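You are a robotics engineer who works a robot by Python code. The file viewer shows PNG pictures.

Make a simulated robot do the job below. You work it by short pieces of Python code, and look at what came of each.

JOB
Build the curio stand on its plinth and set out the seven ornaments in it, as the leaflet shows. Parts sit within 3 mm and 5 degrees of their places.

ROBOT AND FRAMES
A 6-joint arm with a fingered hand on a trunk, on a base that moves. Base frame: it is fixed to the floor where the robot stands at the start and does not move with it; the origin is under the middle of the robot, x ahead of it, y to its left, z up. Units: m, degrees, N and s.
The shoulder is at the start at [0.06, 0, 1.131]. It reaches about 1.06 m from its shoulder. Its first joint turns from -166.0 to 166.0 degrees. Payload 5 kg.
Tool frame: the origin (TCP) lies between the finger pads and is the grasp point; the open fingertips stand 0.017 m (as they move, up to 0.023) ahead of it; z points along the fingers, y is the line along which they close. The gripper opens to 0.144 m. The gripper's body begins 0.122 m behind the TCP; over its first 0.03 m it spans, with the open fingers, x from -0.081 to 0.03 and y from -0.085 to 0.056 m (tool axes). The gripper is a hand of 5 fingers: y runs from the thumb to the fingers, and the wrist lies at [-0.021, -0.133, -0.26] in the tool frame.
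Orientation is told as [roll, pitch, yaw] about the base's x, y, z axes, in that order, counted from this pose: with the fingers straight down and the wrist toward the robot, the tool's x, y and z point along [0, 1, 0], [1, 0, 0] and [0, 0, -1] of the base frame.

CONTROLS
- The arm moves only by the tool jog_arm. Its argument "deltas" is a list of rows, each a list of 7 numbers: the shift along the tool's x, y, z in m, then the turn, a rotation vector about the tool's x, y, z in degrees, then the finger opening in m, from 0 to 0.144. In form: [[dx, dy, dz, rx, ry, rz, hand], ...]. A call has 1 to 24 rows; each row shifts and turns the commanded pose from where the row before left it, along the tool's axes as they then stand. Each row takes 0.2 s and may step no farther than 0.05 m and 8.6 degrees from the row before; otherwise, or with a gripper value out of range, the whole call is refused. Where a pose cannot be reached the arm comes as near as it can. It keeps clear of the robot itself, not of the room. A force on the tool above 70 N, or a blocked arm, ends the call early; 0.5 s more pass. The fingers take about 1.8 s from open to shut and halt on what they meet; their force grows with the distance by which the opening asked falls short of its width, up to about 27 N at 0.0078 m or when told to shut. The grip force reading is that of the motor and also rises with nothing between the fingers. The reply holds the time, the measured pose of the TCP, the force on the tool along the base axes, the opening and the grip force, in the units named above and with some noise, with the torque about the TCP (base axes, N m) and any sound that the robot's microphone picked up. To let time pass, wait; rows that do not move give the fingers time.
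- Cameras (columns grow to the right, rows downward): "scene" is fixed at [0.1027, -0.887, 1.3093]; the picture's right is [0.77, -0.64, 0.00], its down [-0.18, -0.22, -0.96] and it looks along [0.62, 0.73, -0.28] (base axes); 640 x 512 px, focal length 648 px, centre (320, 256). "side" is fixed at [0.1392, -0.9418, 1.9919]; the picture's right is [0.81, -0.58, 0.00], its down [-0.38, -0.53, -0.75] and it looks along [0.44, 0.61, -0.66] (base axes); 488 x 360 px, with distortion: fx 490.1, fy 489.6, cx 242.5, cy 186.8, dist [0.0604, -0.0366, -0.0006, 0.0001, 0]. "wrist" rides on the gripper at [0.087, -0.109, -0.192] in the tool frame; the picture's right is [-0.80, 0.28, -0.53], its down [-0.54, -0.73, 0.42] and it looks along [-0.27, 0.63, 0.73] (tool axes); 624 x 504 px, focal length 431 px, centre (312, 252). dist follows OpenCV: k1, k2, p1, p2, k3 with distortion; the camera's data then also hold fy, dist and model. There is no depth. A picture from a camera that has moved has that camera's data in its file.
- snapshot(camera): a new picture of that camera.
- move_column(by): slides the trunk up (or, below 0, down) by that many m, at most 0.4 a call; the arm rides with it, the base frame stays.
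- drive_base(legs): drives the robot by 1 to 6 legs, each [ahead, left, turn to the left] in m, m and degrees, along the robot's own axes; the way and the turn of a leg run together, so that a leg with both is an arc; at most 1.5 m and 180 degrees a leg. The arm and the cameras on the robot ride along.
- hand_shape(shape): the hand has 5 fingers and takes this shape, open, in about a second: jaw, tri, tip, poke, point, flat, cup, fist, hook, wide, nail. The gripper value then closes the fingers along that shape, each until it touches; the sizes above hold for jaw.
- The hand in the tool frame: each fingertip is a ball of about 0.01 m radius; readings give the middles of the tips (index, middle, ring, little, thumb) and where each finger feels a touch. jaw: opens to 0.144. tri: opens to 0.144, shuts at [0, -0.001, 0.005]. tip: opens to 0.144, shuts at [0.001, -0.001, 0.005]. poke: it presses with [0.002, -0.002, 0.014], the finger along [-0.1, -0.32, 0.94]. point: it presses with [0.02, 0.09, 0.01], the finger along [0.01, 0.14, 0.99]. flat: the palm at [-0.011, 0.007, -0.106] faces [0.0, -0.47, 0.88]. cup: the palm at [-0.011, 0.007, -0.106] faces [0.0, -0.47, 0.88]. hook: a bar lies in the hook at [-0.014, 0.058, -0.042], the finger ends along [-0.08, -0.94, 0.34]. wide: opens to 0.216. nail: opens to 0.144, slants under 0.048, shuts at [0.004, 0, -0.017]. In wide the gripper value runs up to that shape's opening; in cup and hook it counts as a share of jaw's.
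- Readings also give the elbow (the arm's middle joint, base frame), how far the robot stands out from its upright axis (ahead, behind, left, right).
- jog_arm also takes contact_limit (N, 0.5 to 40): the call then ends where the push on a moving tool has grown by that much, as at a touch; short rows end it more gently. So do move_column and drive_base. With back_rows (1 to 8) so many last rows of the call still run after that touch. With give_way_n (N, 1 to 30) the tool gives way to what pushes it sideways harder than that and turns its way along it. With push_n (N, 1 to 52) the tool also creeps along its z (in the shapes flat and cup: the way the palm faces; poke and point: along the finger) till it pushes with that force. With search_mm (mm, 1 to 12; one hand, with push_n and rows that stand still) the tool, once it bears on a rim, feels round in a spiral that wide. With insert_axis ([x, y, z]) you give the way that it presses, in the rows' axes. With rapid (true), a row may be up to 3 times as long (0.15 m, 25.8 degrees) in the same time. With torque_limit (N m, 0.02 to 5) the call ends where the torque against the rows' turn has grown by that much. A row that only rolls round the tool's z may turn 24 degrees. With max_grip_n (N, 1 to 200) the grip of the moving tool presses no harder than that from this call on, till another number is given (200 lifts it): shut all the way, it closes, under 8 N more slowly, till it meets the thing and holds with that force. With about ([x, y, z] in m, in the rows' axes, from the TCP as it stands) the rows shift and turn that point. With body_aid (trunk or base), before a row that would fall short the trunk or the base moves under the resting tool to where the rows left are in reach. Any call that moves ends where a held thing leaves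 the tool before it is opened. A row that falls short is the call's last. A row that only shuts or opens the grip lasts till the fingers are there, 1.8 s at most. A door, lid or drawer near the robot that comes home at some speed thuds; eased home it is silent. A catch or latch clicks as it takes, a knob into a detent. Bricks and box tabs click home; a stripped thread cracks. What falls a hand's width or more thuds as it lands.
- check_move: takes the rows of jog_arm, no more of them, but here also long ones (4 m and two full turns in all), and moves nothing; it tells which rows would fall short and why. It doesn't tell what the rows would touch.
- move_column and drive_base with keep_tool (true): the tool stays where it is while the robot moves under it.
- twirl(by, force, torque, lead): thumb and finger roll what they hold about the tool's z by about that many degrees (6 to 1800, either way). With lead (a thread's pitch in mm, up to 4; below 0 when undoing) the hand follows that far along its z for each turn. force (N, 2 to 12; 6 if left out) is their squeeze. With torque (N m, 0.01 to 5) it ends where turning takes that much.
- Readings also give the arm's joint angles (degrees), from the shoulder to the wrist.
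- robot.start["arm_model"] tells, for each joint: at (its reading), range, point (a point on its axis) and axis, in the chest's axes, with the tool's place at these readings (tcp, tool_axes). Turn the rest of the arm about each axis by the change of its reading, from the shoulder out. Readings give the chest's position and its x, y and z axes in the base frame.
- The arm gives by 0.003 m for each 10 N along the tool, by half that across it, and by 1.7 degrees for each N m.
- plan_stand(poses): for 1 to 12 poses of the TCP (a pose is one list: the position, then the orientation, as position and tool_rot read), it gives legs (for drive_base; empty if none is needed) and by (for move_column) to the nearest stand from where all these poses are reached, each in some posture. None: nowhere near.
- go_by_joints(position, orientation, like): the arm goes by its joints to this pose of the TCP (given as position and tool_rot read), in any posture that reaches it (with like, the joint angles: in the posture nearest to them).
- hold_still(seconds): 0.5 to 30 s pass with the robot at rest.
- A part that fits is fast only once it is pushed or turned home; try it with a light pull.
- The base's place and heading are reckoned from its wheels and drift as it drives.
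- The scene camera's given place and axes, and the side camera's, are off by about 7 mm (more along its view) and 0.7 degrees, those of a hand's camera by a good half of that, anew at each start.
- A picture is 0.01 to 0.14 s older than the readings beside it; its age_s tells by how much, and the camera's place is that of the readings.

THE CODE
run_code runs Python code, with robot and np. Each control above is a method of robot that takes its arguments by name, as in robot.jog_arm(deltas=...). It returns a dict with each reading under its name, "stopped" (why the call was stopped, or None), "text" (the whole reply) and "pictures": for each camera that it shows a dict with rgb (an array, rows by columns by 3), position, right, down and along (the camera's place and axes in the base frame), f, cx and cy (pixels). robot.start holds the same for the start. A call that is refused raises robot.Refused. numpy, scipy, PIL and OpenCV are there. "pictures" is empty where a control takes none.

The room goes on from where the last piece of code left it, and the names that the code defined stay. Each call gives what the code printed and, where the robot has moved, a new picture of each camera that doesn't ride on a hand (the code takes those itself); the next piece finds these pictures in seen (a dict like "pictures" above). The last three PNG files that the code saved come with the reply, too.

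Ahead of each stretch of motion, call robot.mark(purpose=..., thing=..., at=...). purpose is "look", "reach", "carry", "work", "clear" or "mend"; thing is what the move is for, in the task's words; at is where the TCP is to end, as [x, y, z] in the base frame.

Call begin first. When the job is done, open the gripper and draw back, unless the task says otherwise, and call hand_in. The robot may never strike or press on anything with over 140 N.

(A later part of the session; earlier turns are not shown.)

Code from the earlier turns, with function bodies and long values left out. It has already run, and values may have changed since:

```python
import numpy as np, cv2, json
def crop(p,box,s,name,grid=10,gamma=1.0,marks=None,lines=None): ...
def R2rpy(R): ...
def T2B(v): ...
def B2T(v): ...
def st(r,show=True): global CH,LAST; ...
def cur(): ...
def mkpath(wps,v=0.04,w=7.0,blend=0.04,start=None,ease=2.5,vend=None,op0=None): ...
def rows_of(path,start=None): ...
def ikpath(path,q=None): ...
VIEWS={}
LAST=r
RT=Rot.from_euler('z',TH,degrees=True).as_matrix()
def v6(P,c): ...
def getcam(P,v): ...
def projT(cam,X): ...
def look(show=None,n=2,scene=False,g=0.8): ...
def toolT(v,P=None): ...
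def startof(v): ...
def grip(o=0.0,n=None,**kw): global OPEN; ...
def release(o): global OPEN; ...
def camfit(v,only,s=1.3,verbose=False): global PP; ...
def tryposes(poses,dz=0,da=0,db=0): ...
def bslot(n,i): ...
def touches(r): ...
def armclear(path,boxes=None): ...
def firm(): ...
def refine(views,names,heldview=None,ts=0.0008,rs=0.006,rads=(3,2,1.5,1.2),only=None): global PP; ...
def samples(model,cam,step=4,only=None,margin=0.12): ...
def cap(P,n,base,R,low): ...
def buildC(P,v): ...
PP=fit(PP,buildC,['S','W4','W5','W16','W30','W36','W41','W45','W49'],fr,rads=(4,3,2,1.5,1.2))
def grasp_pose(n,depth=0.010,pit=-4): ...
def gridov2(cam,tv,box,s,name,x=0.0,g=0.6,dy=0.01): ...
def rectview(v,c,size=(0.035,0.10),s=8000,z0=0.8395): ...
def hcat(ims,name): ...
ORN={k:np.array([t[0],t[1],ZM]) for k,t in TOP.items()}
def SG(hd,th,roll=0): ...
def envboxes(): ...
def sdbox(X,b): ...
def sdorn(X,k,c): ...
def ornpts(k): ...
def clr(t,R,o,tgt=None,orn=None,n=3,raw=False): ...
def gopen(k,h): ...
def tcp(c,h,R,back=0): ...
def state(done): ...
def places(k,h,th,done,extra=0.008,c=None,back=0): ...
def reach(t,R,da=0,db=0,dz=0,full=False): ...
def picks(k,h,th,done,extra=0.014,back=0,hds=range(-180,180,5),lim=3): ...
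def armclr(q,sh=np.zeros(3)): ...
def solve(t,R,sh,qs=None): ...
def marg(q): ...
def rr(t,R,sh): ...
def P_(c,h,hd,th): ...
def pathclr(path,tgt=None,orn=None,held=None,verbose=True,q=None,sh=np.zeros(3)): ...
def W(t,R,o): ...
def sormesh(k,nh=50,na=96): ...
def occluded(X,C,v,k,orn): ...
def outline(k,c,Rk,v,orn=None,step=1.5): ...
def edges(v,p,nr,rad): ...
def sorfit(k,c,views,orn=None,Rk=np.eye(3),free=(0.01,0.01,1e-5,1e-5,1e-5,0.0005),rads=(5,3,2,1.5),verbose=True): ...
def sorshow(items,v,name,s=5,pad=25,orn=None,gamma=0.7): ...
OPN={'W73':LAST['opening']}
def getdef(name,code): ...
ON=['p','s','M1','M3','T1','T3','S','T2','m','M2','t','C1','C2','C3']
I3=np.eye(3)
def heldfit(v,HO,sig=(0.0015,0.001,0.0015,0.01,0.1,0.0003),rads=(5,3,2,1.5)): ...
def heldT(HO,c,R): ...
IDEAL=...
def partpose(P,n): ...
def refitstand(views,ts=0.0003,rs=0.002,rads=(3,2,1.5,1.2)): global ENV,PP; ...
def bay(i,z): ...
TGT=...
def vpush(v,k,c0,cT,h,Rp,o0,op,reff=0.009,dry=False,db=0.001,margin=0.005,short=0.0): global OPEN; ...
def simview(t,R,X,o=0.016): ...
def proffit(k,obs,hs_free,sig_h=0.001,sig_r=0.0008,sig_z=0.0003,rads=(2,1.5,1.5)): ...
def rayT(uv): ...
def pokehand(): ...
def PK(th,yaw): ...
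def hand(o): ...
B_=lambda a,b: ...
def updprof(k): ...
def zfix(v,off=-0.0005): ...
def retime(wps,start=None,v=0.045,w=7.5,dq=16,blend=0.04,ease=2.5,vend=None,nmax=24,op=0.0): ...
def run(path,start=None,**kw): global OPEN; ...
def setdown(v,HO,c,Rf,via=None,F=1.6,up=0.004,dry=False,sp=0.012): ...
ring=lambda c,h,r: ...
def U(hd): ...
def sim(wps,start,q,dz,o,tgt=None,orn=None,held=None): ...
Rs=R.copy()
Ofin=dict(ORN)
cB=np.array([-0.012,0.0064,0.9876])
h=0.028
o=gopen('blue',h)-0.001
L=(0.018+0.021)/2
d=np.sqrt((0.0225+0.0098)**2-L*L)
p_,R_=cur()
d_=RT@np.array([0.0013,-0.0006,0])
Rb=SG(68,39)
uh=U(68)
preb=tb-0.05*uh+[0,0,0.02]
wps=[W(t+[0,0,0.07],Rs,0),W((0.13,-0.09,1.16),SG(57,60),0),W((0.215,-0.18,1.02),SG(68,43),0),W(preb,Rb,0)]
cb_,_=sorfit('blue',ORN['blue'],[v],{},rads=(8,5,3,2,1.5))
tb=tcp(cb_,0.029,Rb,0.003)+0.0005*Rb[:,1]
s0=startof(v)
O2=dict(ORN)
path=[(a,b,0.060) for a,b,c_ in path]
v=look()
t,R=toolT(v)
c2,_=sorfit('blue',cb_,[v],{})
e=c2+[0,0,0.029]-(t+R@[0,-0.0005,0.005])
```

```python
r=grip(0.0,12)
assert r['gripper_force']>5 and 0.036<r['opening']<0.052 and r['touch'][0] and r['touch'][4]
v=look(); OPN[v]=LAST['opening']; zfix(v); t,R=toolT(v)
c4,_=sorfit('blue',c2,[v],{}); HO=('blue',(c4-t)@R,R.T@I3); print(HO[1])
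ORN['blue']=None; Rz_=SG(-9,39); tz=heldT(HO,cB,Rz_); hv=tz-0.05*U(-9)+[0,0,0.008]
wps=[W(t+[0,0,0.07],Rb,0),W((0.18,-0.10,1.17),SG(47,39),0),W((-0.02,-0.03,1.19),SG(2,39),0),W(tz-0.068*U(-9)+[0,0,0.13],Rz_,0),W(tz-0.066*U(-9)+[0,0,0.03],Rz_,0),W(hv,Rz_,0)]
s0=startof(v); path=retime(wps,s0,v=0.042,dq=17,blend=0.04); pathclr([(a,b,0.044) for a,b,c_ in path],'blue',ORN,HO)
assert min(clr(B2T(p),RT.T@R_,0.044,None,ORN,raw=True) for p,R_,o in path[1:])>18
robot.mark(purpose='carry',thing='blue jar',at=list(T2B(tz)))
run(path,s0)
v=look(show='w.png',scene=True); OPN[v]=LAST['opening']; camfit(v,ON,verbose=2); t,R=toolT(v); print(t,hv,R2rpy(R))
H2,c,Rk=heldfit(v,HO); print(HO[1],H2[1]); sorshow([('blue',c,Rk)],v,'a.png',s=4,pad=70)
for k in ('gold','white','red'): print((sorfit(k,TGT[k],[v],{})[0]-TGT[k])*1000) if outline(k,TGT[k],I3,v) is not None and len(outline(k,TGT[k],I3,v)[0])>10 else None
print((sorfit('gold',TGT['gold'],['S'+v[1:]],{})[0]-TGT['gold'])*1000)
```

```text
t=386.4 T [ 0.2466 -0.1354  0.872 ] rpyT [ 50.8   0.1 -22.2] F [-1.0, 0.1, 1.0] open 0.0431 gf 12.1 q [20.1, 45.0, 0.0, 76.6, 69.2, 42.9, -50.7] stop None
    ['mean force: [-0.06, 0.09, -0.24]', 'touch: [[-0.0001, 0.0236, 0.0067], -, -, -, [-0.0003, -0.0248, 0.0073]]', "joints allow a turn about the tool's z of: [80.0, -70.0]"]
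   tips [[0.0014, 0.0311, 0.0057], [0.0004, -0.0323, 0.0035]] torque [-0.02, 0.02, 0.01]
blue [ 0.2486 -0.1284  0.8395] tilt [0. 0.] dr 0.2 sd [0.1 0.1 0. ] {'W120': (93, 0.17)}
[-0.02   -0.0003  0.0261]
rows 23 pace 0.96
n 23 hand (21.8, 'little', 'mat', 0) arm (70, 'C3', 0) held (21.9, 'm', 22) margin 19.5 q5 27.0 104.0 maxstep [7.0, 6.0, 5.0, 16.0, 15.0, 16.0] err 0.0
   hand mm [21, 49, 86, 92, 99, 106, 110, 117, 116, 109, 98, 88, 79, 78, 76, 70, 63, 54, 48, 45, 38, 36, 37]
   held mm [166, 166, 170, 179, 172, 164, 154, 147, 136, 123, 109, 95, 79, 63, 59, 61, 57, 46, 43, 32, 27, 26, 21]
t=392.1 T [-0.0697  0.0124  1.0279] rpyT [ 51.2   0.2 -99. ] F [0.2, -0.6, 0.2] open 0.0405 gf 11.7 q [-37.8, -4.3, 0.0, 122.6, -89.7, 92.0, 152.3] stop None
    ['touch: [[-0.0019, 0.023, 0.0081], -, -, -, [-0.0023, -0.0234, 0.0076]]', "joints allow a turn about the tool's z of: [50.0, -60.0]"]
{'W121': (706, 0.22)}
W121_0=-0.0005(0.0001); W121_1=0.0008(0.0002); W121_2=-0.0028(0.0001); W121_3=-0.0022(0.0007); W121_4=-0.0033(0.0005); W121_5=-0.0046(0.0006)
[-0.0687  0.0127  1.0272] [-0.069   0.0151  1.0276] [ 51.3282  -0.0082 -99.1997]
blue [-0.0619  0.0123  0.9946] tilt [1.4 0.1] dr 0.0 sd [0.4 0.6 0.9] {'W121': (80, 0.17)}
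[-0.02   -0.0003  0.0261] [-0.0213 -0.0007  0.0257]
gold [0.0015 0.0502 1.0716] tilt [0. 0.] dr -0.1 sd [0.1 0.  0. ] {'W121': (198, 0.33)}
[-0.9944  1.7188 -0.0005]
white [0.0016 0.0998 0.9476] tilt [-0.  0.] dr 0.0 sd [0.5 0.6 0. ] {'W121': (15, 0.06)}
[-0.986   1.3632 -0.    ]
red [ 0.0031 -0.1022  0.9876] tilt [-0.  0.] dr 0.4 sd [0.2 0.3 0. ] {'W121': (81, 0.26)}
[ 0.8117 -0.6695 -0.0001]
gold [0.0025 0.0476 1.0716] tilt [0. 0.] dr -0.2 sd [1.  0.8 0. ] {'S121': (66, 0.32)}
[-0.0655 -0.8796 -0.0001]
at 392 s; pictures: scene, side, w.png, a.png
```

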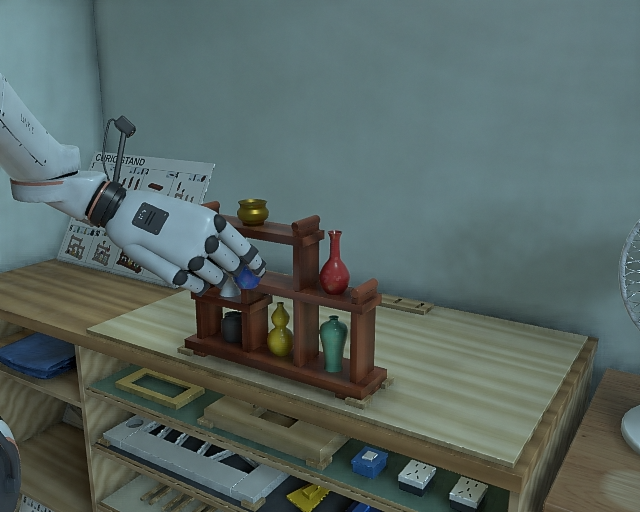

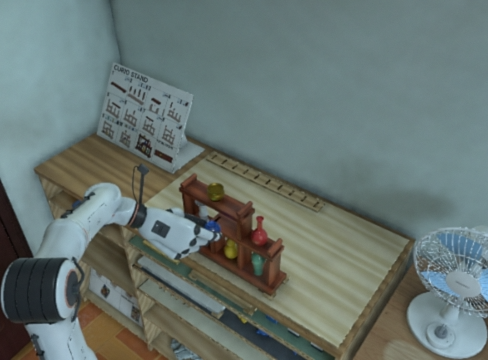

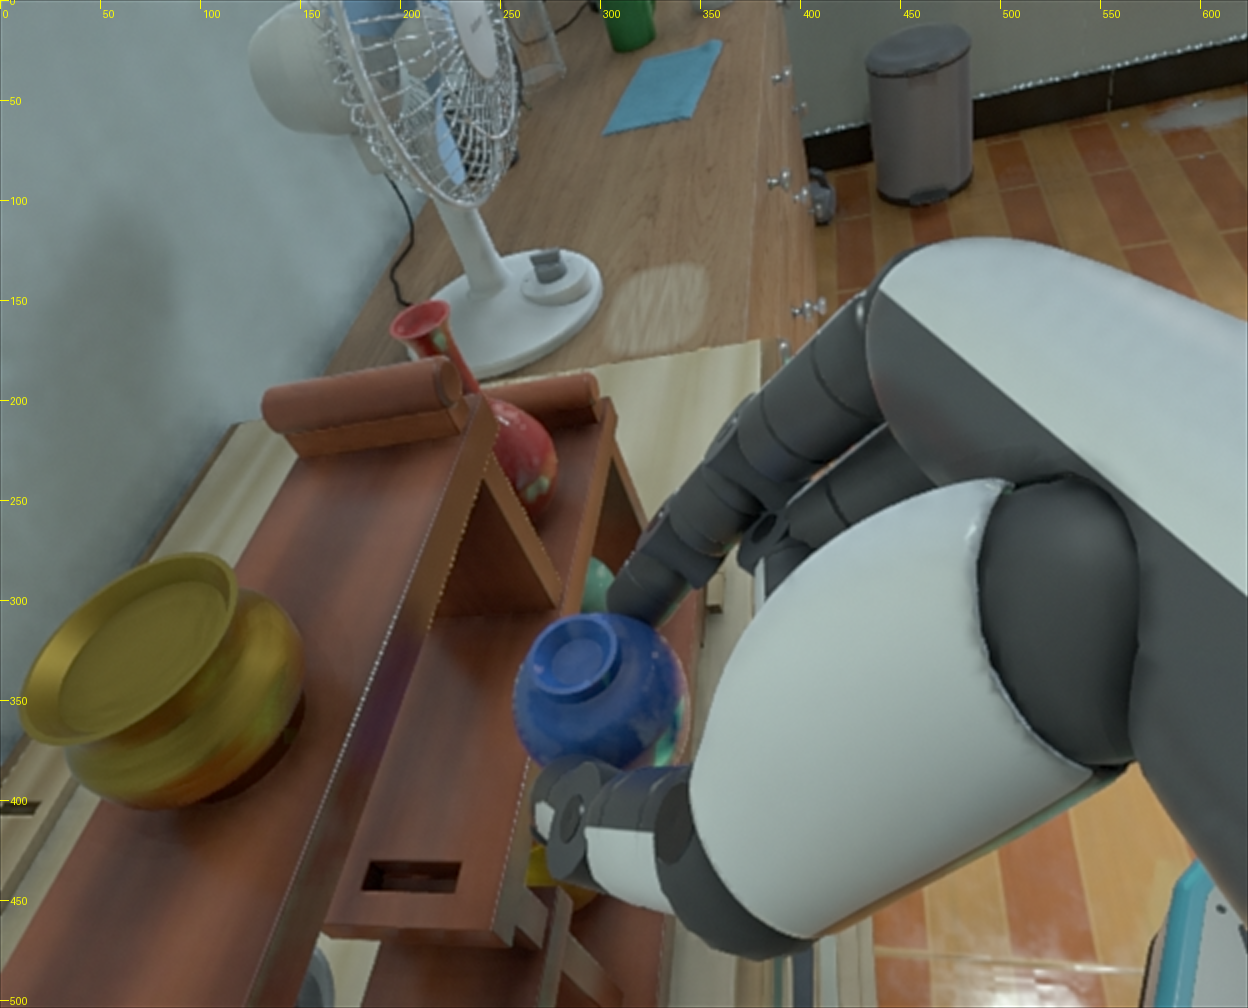

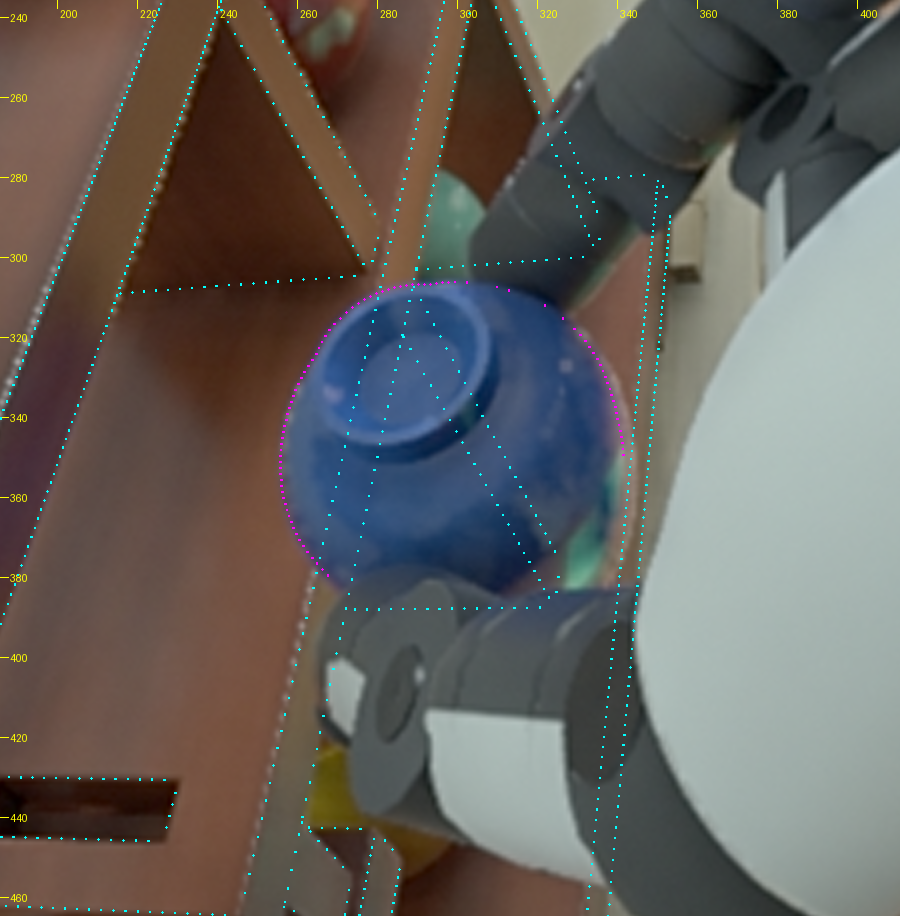

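```python
HO=('blue',(HO[1]+H2[1])/2,HO[2]); cB=np.array([-0.013,0.0064,0.9876])
for hd in (-10,-8,-6): print(hd,clr(heldT(HO,cB,SG(hd,39)),SG(hd,39),0.049,'blue',ORN))
Rz_=SG(-8,39)
setdown(v,HO,cB,Rz_,via=[heldT(HO,cB,Rz_)+[-0.028,0.003,0.0045]],up=0.003,F=2.0)
v=look(scene=True); OPN[v]=LAST['opening']; camfit(v,ON); t,R=toolT(v); print(t,heldT(HO,cB,Rz_),clr(t,R,0.049,'blue',ORN))
H2,c,Rk=heldfit(v,HO); c0,_=sorfit('blue',cB,[v],{}); sorshow([('blue',c0,I3)],v,'a.png',s=4,pad=70)
vpush(v,'blue',c0,TGT['blue'],0.024,SG(-22,30),0.049,0.018,dry=True,margin=0.008,db=-0.002,reff=0.0098,short=0.003)
```

```text
-10 [(4.8, 'thumb', 't'), (6.1, 'itip', 'M2'), (18.0, 'ttip', 'm')]
-8 [(5.0, 'itip', 'M2'), (6.2, 'thumb', 't'), (18.0, 'ttip', 'm')]
-6 [(4.0, 'itip', 'M2'), (7.6, 'thumb', 't'), (18.0, 'ttip', 'm')]
n 8 hand (4.7, 'thumb', 't', 5) arm (155, 'C1.c', 6) held (0.0, 'm', 7) margin 19.1 q5 86.0 91.0 maxstep [1.0, 1.0, 1.0, 0.0, 2.0, 0.0] err 0.0
   hand mm [34, 28, 21, 15, 7, 4, 5, 6]
   held mm [17, 8, 4, 3, 3, 3, 1, 0]
t=395.6 T [-0.0219  0.0097  1.0212] rpyT [ 51.    0.1 -98. ] F [-0.4, -0.5, 1.1] open 0.0405 gf 11.3 q [-33.2, 1.2, 0.0, 117.7, -89.6, 86.2, 152.8] stop stopped in row 11: the force on the tool changed by as much as was asked; the commanded pose now lies on the row's line, as far along as the tool got
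    ['touch: [[-0.0012, 0.0235, 0.0074], -, -, -, [-0.0013, -0.0225, 0.0082]]', "joints allow a turn about the tool's z of: [60.0, -80.0]", "stopped in row 11: the force on the tool changed by as much as was asked; the commanded pose now lies on the row's line, as far along as the tool got"]
[-0.0215  0.0095  1.0212] [-0.0201  0.0069  1.0199] [(6.5, 'thumb', 't'), (7.9, 'itip', 'M2'), (19.3, 'ttip', 'm')]
blue [-0.0148  0.0094  0.9884] tilt [-0.7 -0.1] dr 0.1 sd [0.5 0.7 1. ] {'W122': (24, 0.14)}
blue [-0.0151  0.0092  0.9876] tilt [0. 0.] dr 0.0 sd [0.5 0.5 0. ] {'W122': (21, 0.08)}
d 0.026 back [(2.0, 'itip', 'blue'), (5.8, 'itip', 'blue'), (12.3, 'ttip', 'blue'), (10.0, 'ttip', 'blue'), (5.8, 'ttip', 'blue')]
end [-0.0292  0.0091  1.0141] [(12.7, 'ttip', 'm'), (15.6, 'thumb', 't'), (25.2, 'index', 'blue')]
at 396 s; pictures: scene, side, a.png
```

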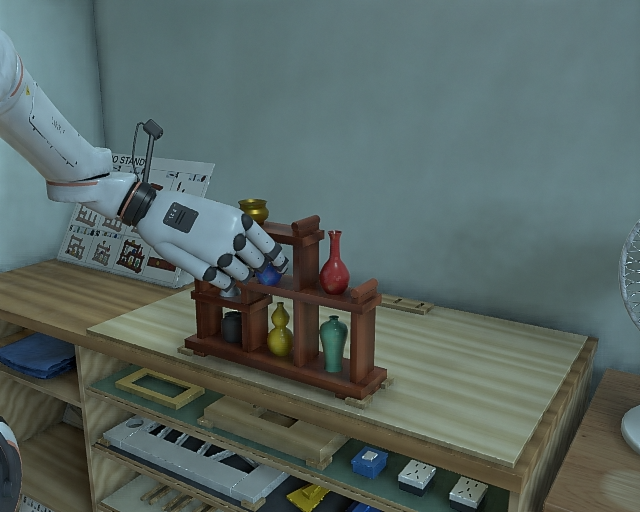

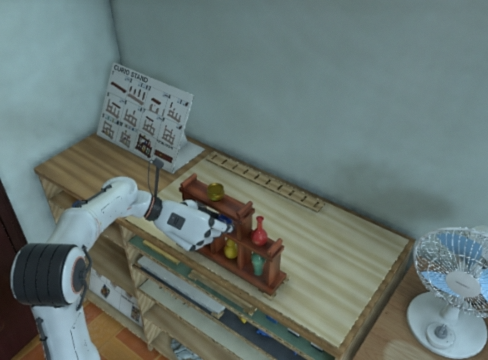

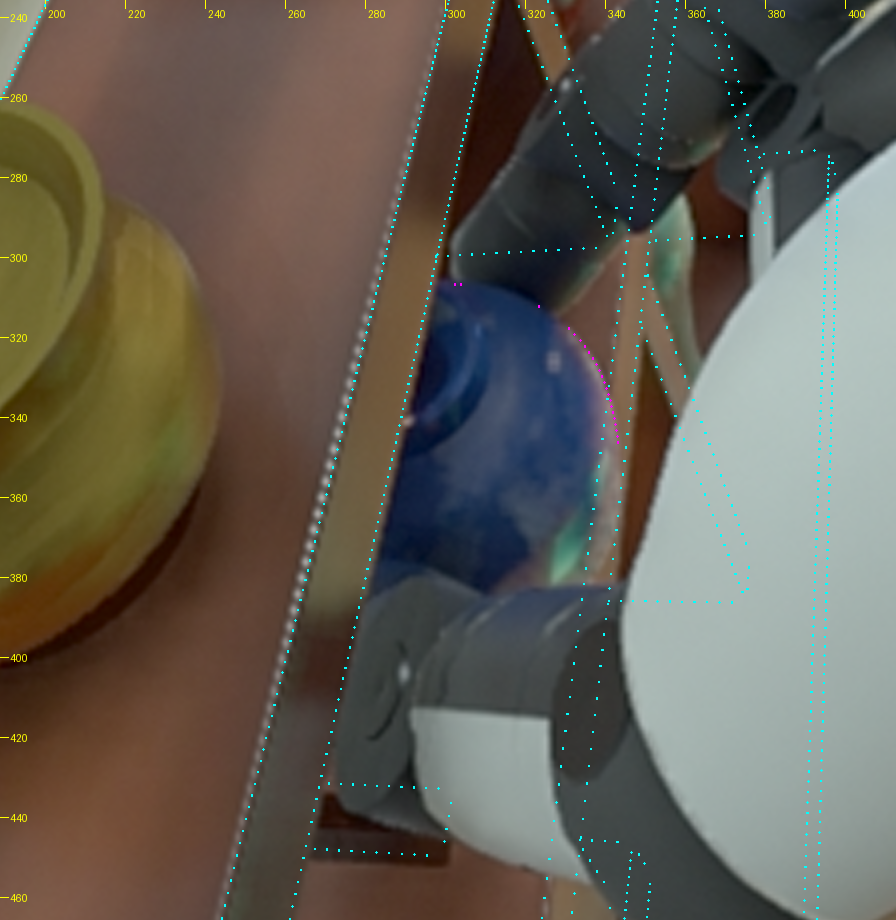

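```python
Rp=SG(-25,28)
vpush(v,'blue',c0,TGT['blue'],0.025,Rp,0.050,0.018,dry=True,margin=0.008,db=-0.002,reff=0.0098,short=0.004)
robot.mark(purpose='clear',thing='blue jar',at=list(LAST['position']))
r=release(0.050); print(LAST['fingertips'][::4])
robot.mark(purpose='work',thing='blue jar',at=list(T2B((-0.026,0.009,1.015))))
te=vpush(v,'blue',c0,TGT['blue'],0.025,Rp,0.050,0.018,margin=0.008,db=-0.002,reff=0.0098,short=0.004)
v=look(scene=True); OPN[v]=LAST['opening']; camfit(v,ON); t,R=toolT(v); print(t,te,R2rpy(R),LAST['fingertips'][::4])
for vs in ([v],['S'+v[1:]],[v,'S'+v[1:]]): c,Rk=sorfit('blue',TGT['blue']-0.003*U(-25),vs,{}); print((c-TGT['blue'])*1000)
sorshow([('blue',c,Rk)],v,'a.png',s=4,pad=70); sorshow([('blue',c,Rk)],'S'+v[1:],'b.png',s=9,pad=30)
```

```text
d 0.0261 back [(2.2, 'itip', 'blue'), (5.9, 'itip', 'blue'), (12.6, 'itip', 'blue'), (9.9, 'ttip', 'blue'), (5.8, 'ttip', 'blue')]
end [-0.0297  0.0112  1.0149] [(13.7, 'ttip', 'm'), (14.7, 'thumb', 't'), (25.6, 'thumb', 'white')]
t=396.9 T [-0.0217  0.0098  1.0212] rpyT [ 51.    0.1 -98. ] F [0.3, 0.5, 0.3] open 0.0502 gf 0.0 q [-33.2, 1.3, 0.0, 117.7, -89.6, 86.1, 152.9] stop None
    ['mean force: [0.1, -0.04, 0.25]', "joints allow a turn about the tool's z of: [60.0, -80.0]"]
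[[-0.0004, 0.0346, 0.0064], [-0.0001, -0.0361, 0.0037]]
d 0.0261 back [(2.2, 'itip', 'blue'), (5.9, 'itip', 'blue'), (12.6, 'itip', 'blue'), (9.9, 'ttip', 'blue'), (5.8, 'ttip', 'blue')]
end [-0.0297  0.0112  1.0149] [(13.7, 'ttip', 'm'), (14.7, 'thumb', 't'), (25.6, 'thumb', 'white')]
t=401.1 T [-0.0307  0.0126  1.0142] rpyT [  61.8    0.  -114.9] F [0.2, -0.2, 0.6] open 0.0166 gf 0.1 q [-37.8, 13.1, 0.0, 110.8, -98.2, 106.9, 164.5] stop None
    ["joints allow a turn about the tool's z of: [10.0, -100.0]"]
[-0.03    0.0105  1.0138] [-0.0297  0.0112  1.0149] [  62.1192    0.0685 -114.9056] [[0.001, 0.0178, 0.006], [0.0003, -0.0201, 0.0047]]
blue [ 0.0007 -0.0034  0.9876] tilt [-0. -0.] dr -0.1 sd [0.5 0.4 0. ] {'W123': (20, 0.2)}
[-1.7982 -1.8815 -0.    ]
blue [-0.0017 -0.0023  0.9876] tilt [-0.  0.] dr -0.1 sd [0.8 0.6 0. ] {'S123': (41, 0.14)}
[-4.187  -0.7487 -0.    ]
blue [-0.0017 -0.0017  0.9876] tilt [0. 0.] dr -0.1 sd [0.3 0.3 0. ] {'W123': (20, 0.2), 'S123': (42, 0.13)}
[-4.142  -0.095  -0.0005]
at 401 s; pictures: scene, side, a.png, b.png
```

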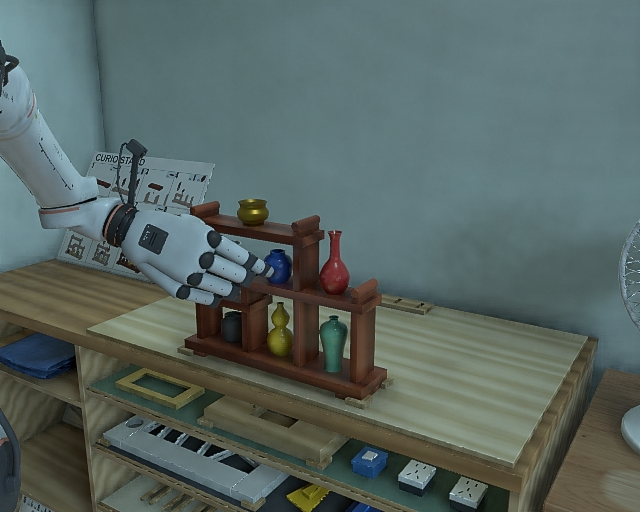

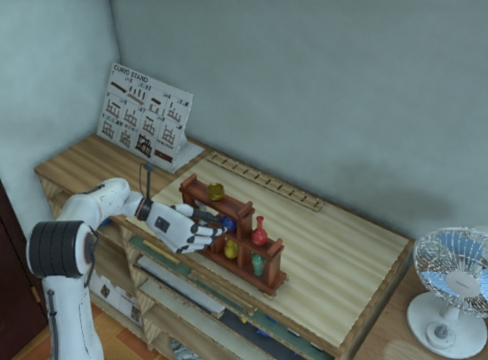

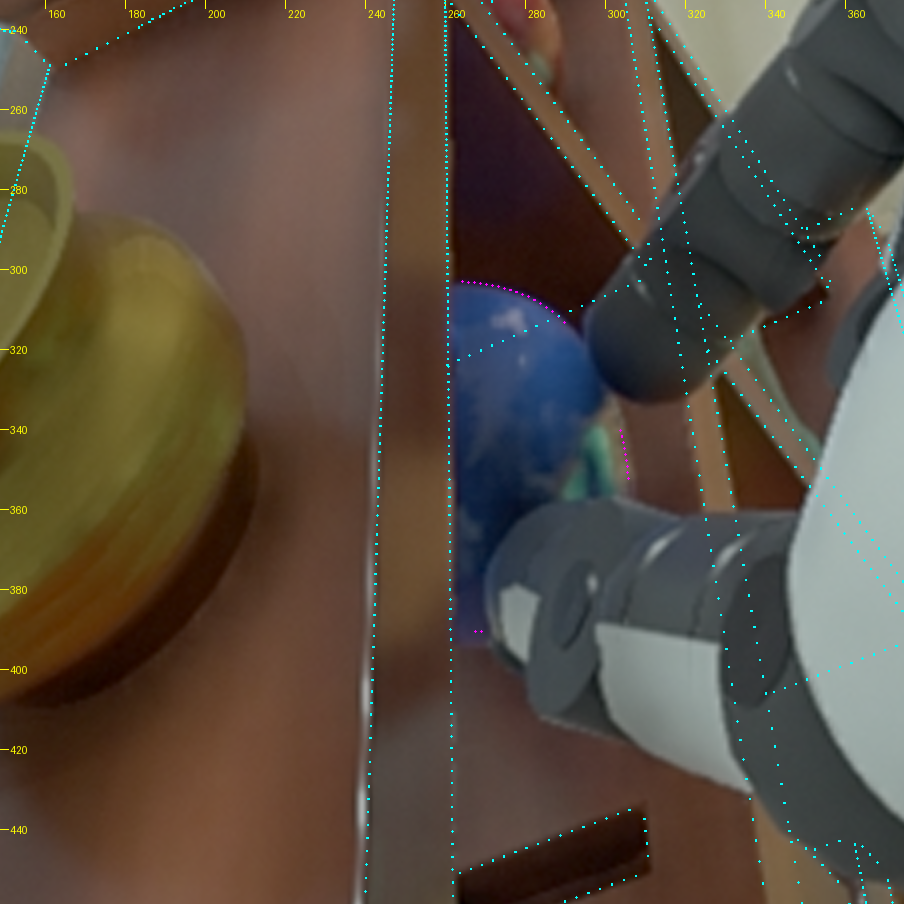

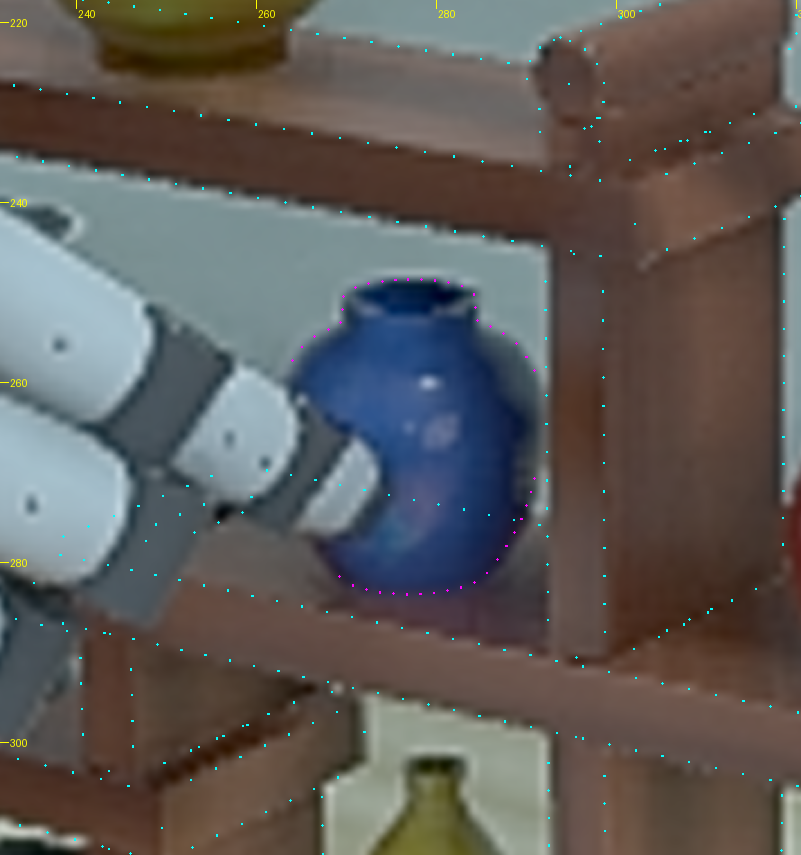

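```python
s0=startof(v); path=[(s0[0]+RT@[0.004*f,-0.0006*f,0],s0[1],0.018) for f in (0.35,0.7,1.0)]
print(clr(B2T(path[-1][0]),R,0.018,None,ORN))
r=st(robot.jog_arm(deltas=rows_of(path,s0),contact_limit=4))
v=look(scene=True); OPN[v]=LAST['opening']; camfit(v,ON); t,R=toolT(v); print(t)
for vs in ([v],['S'+v[1:]],[v,'S'+v[1:]]): c,Rk=sorfit('blue',TGT['blue'],vs,{}); print((c-TGT['blue'])*1000)
sorshow([('blue',c,Rk)],v,'a.png',s=4,pad=70)
```

```text
[(12.6, 'ttip', 'm'), (12.8, 'thumb', 't'), (23.6, 'thumb', 'white')]
t=402.1 T [-0.0257  0.0122  1.0135] rpyT [  61.9    0.1 -114.9] F [0.3, 0.1, -0.1] open 0.0166 gf 0.0 q [-37.4, 13.6, 0.0, 110.2, -98.3, 106.6, 164.4] stop None
    ["joints allow a turn about the tool's z of: [10.0, -100.0]"]
[-0.0253  0.0101  1.0135]
blue [ 0.0051 -0.0045  0.9876] tilt [-0. -0.] dr -0.0 sd [0.5 0.5 0. ] {'W124': (17, 0.17)}
[ 2.6898 -2.8877  0.    ]
blue [ 0.0024 -0.003   0.9876] tilt [-0.  0.] dr -0.1 sd [0.8 0.6 0. ] {'S124': (37, 0.16)}
[-0.0902 -1.4455 -0.    ]
blue [ 0.0029 -0.0024  0.9876] tilt [-0.  0.] dr -0.2 sd [0.3 0.3 0. ] {'W124': (12, 0.19), 'S124': (37, 0.11)}
[ 0.4264 -0.8443 -0.0004]
at 402 s; pictures: scene, side, a.png
```

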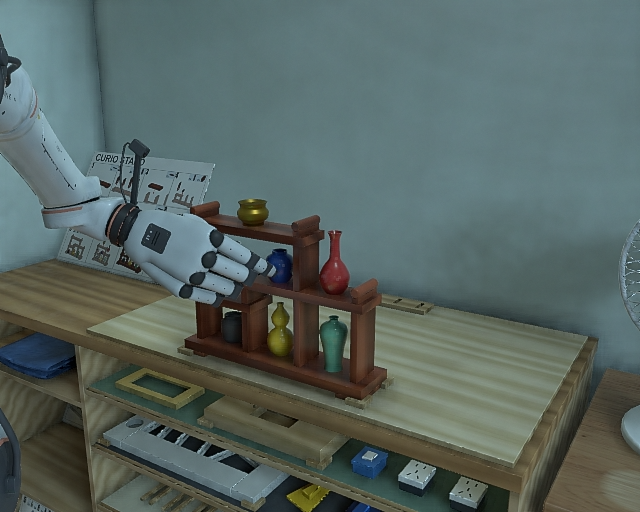

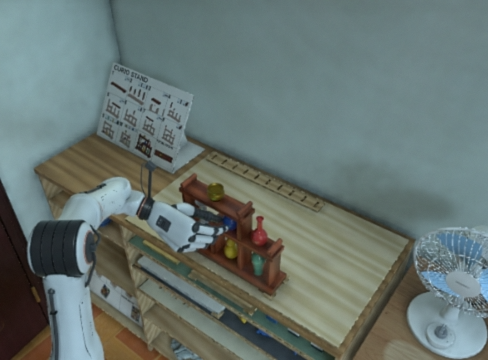

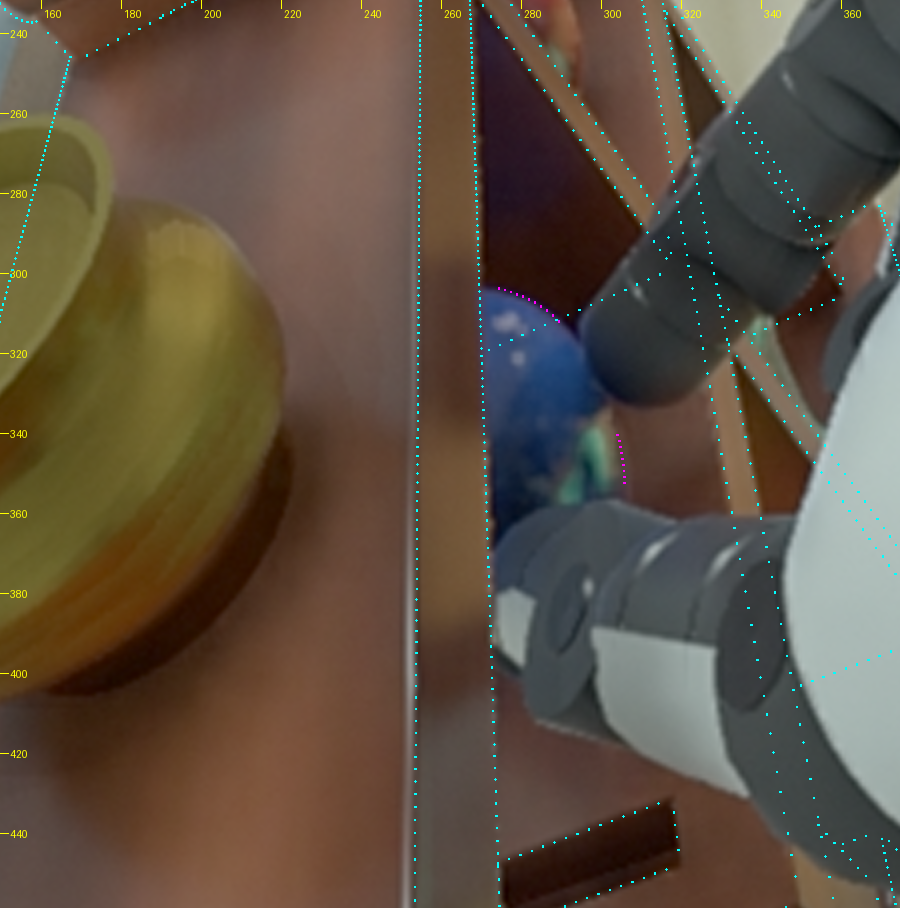

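```python
ORN['blue']=np.array([0.0029,-0.0024,TGT['blue'][2]]); s0=startof(v); t=B2T(s0[0])
for pos,hd,th in [((-0.14,0.04,1.03),-15,38),((-0.14,0.0,1.02),-5,42),((-0.15,0.05,1.0),-10,45),((-0.13,0.02,0.99),0,45),((-0.16,0.06,1.03),-5,45)]:
    R_=SG(hd,th); wps=[W(t-0.05*U(-25),Rp,0.018),W(pos,R_,0.06)]; path=mkpath(wps,start=s0,v=0.03); Q=ikpath(path); vis={}
    for k in ORN:
        q,occ=simview(np.array(pos),R_,ORN[k]+ornpts(k),0.06); ins=(q[:,0]>0)&(q[:,0]<624)&(q[:,1]>0)&(q[:,1]<504); vis[k]=round(float((ins&~occ).mean()),1)
    print(pos,hd,th,Q[-1,:6].round(),robot.check_move(deltas=rows_of(path,s0)).get('would fall short'),vis)
```

```text
(-0.14, 0.04, 1.03) -15 38 [-48.  -5. 124. -91. 109. 153.] None {'red': 0.7, 'white': 0.4, 'grey': 0.0, 'green': 0.5, 'yel': 0.7, 'gold': 0.5, 'blue': 0.7}
(-0.14, 0.0, 1.02) -5 42 [-42. -17. 134. -88.  93. 148.] None {'red': 0.9, 'white': 0.1, 'grey': 0.0, 'green': 0.7, 'yel': 0.8, 'gold': 0.1, 'blue': 0.8}
(-0.15, 0.05, 1.0) -10 45 [-48.  -7. 126. -85. 103. 149.] None {'red': 0.6, 'white': 0.7, 'grey': 0.3, 'green': 0.5, 'yel': 0.7, 'gold': 0.1, 'blue': 0.8}
(-0.13, 0.02, 0.99) 0 45 [-42. -14. 135. -85.  86. 149.] None {'red': 0.8, 'white': 0.7, 'grey': 0.3, 'green': 0.6, 'yel': 0.7, 'gold': 0.1, 'blue': 0.9}
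(-0.16, 0.06, 1.03) -5 45 [-50. -12. 127. -86. 104. 144.] None {'red': 0.7, 'white': 0.9, 'grey': 0.5, 'green': 0.6, 'yel': 0.7, 'gold': 0.6, 'blue': 0.8}
at 402 s; pictures: scene, side
```

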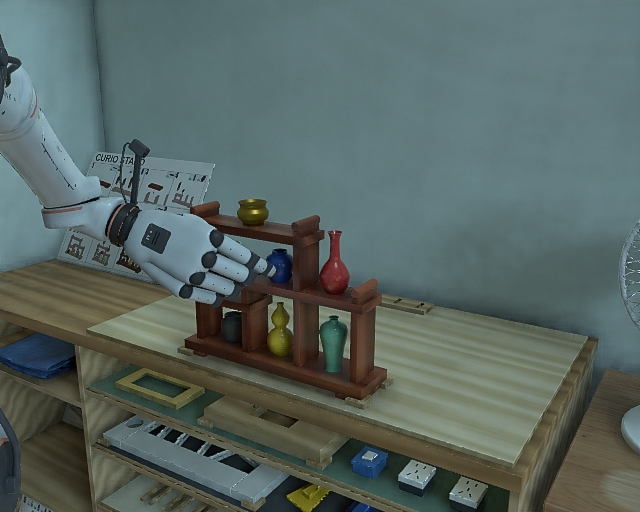

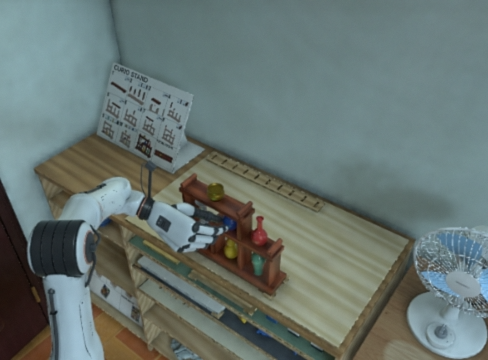

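```python
pos=(-0.175,0.07,1.03); wps=[W(t-0.05*U(-25),Rp,0),W(pos,SG(-5,45),0)]
path=retime(wps,s0,v=0.03,w=6,blend=0.025,ease=3); path=[(a,b,0.018 if i<3 else min(0.09,0.018+0.014*(i-2))) for i,(a,b,c_) in enumerate(path)]; pathclr(path,None,ORN)
robot.mark(purpose='clear',thing='blue jar',at=list(T2B(pos)))
run(path,s0)
v=look(show='w.png',scene=True,n=3); OPN[v]=LAST['opening']; camfit(v,ON)
refitstand([v,'S'+v[1:],'W121','W109'],ts=0.001,rs=0.01)
print({n:np.degrees(v6(PP,'q'+n)[3:]).round(1).tolist() for n in IDEAL})
TGT={'grey':bay(0.5,0),'yel':bay(1.5,0),'green':bay(2.5,0),'white':bay(0.5,0.084),'blue':bay(1.5,0.124),'red':bay(2.5,0.124),'gold':bay(1,0.208)}
FIT={}
for k in TGT:
    out=[]
    for vs in ([v],['S'+v[1:]],[v,'S'+v[1:]]):
        try: c,Rk=sorfit(k,ORN[k],vs,ORN,verbose=False,rads=(3,2,1.5)); out.append(((c-TGT[k])[:2]*1000).round(1).tolist())
        except Exception as e: out.append(None)
    FIT[k]=(c,Rk); print(k,out)
sorshow([(k,*FIT[k]) for k in FIT],'S'+v[1:],'a.png',s=5,pad=45,orn=ORN)
```

```text
rows 9 pace 0.93
n 9 hand (5.7, 'itip', 'blue', 0) arm (138, 'C1.c', 0) held None margin 7.2 q5 107.0 111.0 maxstep [3.0, 5.0, 4.0, 2.0, 2.0, 5.0] err 0.0
   hand mm [5, 13, 28, 48, 72, 96, 115, 128, 133]
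t=404.3 T [-0.1765  0.0718  1.0322] rpyT [ 44.5   0.  -94.9] F [-0.2, 0.5, -0.1] open 0.0778 gf 0.0 q [-53.3, -12.5, 0.0, 126.5, -86.4, 107.2, 142.8] stop None
    ["joints allow a turn about the tool's z of: [60.0, -50.0]"]
{'pa': np.float64(0.0025), 'pb': np.float64(-0.0019), 'pyaw': np.float64(-0.0934)}
{'M1': [-0.2, -0.2, 0.5], 'M3': [-0.9, -0.0, 0.7], 'T1': [-0.1, -0.1, 0.5], 'T3': [0.6, 0.2, 0.4], 's': [-0.4, -0.0, 0.4], 'T2': [0.5, -0.2, 0.1], 'S': [-0.7, -0.1, 0.3], 'm': [-0.3, -0.3, 0.4], 'M2': [-0.1, 0.1, 0.2], 't': [-1.2, -0.6, 1.0], 'C1': [0.6, -0.4, 0.5], 'C2': [-0.5, 0.2, 0.4], 'C3': [1.0, -0.2, 0.8]}
W125 [-0.1749  0.0692  1.0317] [nan nan nan]
W121 [-0.0688  0.0121  1.027 ] [nan nan nan]
W109 [-0.061   0.0744  1.0155] [nan nan nan]
{'M1': [0.4, 0.0, 0.3], 'M3': [0.0, -0.1, -0.1], 'T1': [-0.1, 0.0, -0.2], 'T3': [-0.2, -0.1, -0.2], 's': [0.1, 0.5, -0.4], 'T2': [-0.1, -0.3, -0.1], 'S': [-0.0, 0.0, 0.1], 'm': [0.2, 0.3, 0.5], 'M2': [-0.1, -0.1, -0.0], 't': [0.0, 0.4, -0.1], 'C1': [-0.2, 0.3, 0.2], 'C2': [-0.0, 0.1, 0.4], 'C3': [0.0, 0.1, -0.6]}
grey [[2.5, -1.5], [1.7, -1.1], [2.4, -1.4]]
yel [[1.0, 0.1], [2.3, 1.2], [0.9, 0.1]]
green [[-0.1, -0.9], [0.5, 0.9], [-0.7, -0.1]]
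white [[-2.1, 0.7], [-1.3, 0.3], [-1.9, 0.6]]
blue [[-0.5, 0.7], [-0.5, -1.2], [-0.2, 0.5]]
red [[-0.2, 0.8], [-0.6, -0.5], [0.2, 0.2]]
gold [[0.4, 0.8], [-1.8, -1.8], [0.5, 0.6]]
at 404 s; pictures: scene, side, w.png, a.png
```

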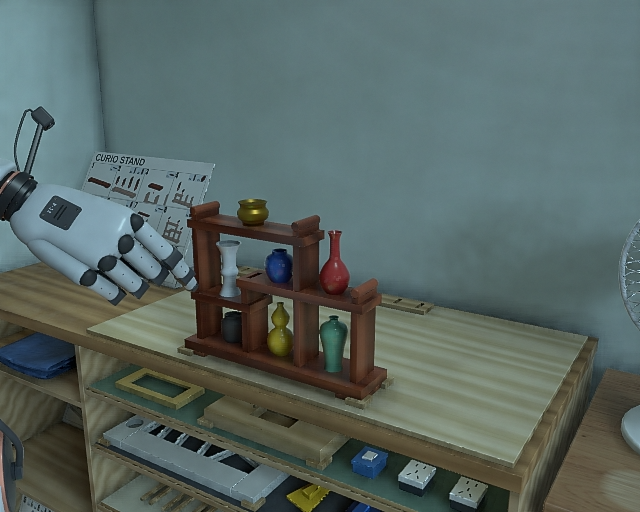

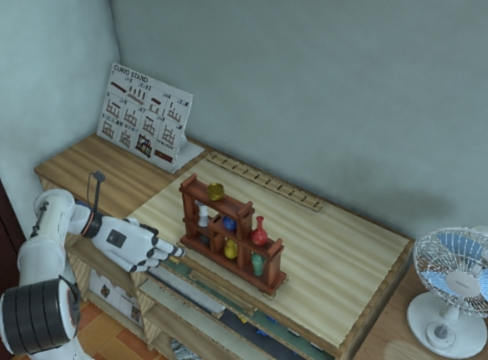

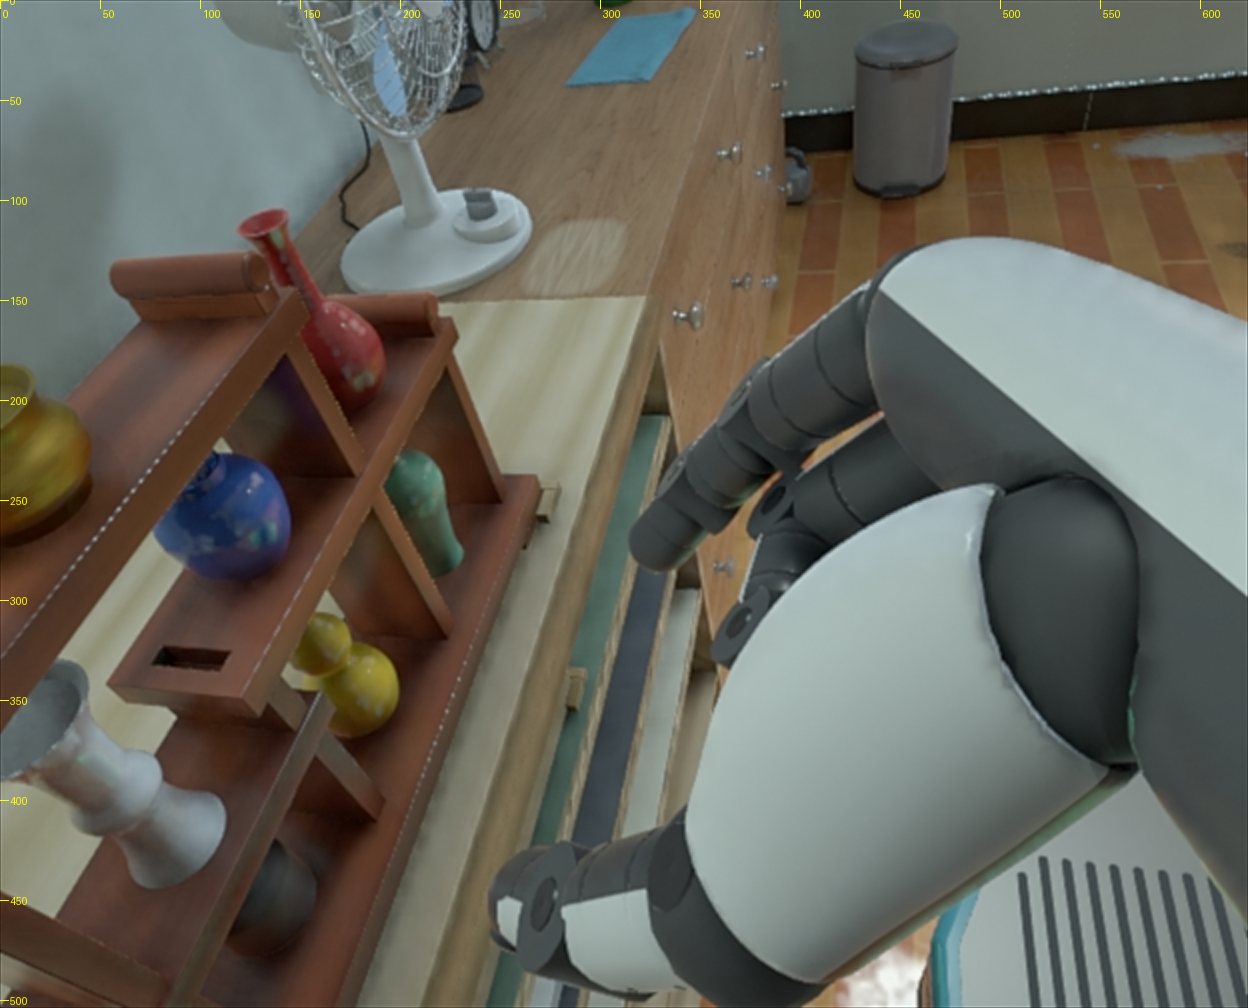

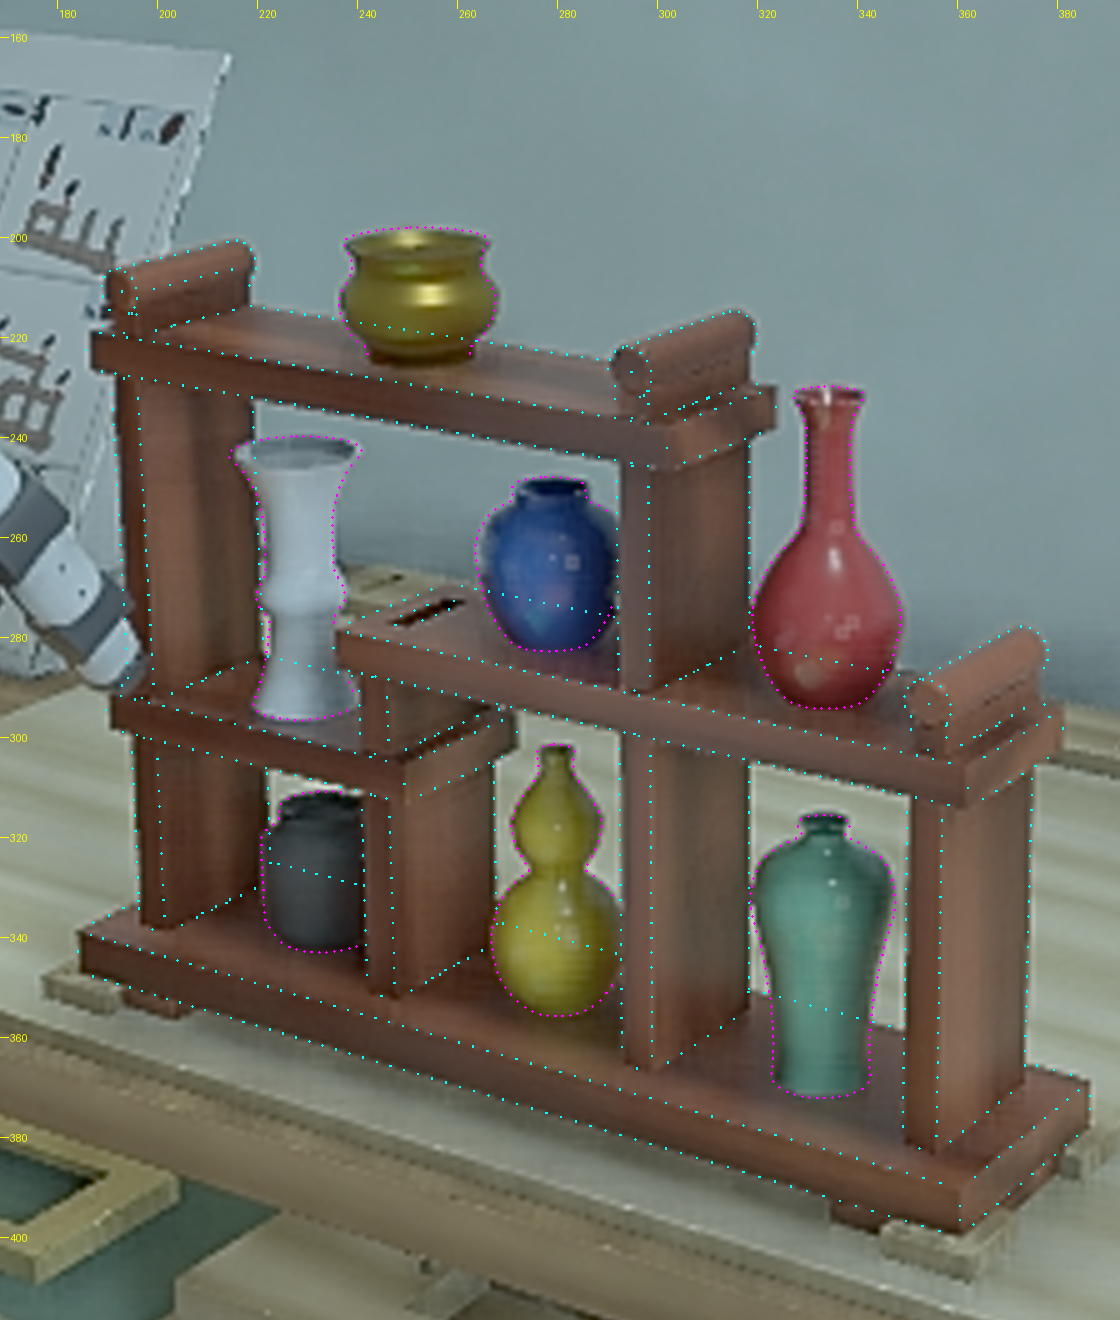

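```python
for vs in (['W92','W109','W112','W125','S93','S101','S116','S125'],['W92'],['W112'],['W125']):
    try: print(((sorfit('grey',ORN['grey'],vs,ORN,rads=(2,1.5,1.5))[0]-TGT['grey'])*1000).round(1))
    except Exception as e: print(vs,'none')
print(((sorfit('white',ORN['white'],['W112','W121','W125','S113','S125'],ORN,rads=(2,1.5,1.5))[0]-TGT['white'])*1000).round(1))
Lp=np.array([[0.225,0.56,0.875]]); best=[]
for w in VIEWS:
    if w[0]!='W': continue
    cam=getcam(PP,w); z=(T2B(Lp[0])-cam['position'])@cam['along']; q=projT(cam,Lp)[0]
    if z>0 and 20<q[0]<604 and 20<q[1]<484: best.append((round(float(z),2),w,q.round().tolist()))
print(sorted(best)[:6])
for i,(z,w,q) in enumerate(sorted(best)[:2]): crop(VIEWS[w],(0,0,624,504),2,'l%d.png'%i,grid=0,gamma=0.8)
sorshow([('grey',FIT['grey'][0],I3)],'W125','a.png',s=8,pad=25,gamma=0.5)
```

```text
grey [0.0047 0.0971 0.8636] tilt [-0. -0.] dr 0.1 sd [0.2 0.1 0. ] {'W92': (17, 0.24), 'W109': (19, 0.25), 'W112': (17, 0.33), 'W125': (46, 0.41), 'S93': (40, 0.16), 'S101': (41, 0.15), 'S116': (40, 0.13), 'S125': (40, 0.15)}
[ 2.1 -0.9  0. ]
grey [0.0043 0.0977 0.8636] tilt [0. 0.] dr 0.0 sd [0.5 0.6 0. ] {'W92': (16, 0.1)}
[ 1.6 -0.4  0. ]
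grey [0.0046 0.0974 0.8636] tilt [-0. -0.] dr -0.0 sd [0.8 0.5 0. ] {'W112': (18, 0.17)}
[ 1.9 -0.7  0. ]
grey [0.0052 0.0966 0.8636] tilt [0. 0.] dr 0.3 sd [0.3 0.2 0. ] {'W125': (42, 0.14)}
[ 2.5 -1.5  0. ]
white [0.0017 0.099  0.9476] tilt [ 0. -0.] dr 0.0 sd [0.1 0.1 0. ] {'W112': (144, 0.43), 'W121': (15, 0.14), 'W125': (104, 0.69), 'S113': (77, 0.27), 'S125': (76, 0.17)}
[-1.   0.9 -0. ]
[(0.41, 'W6', [183.0, 346.0])]
at 404 s; pictures: l0.png, a.png
```

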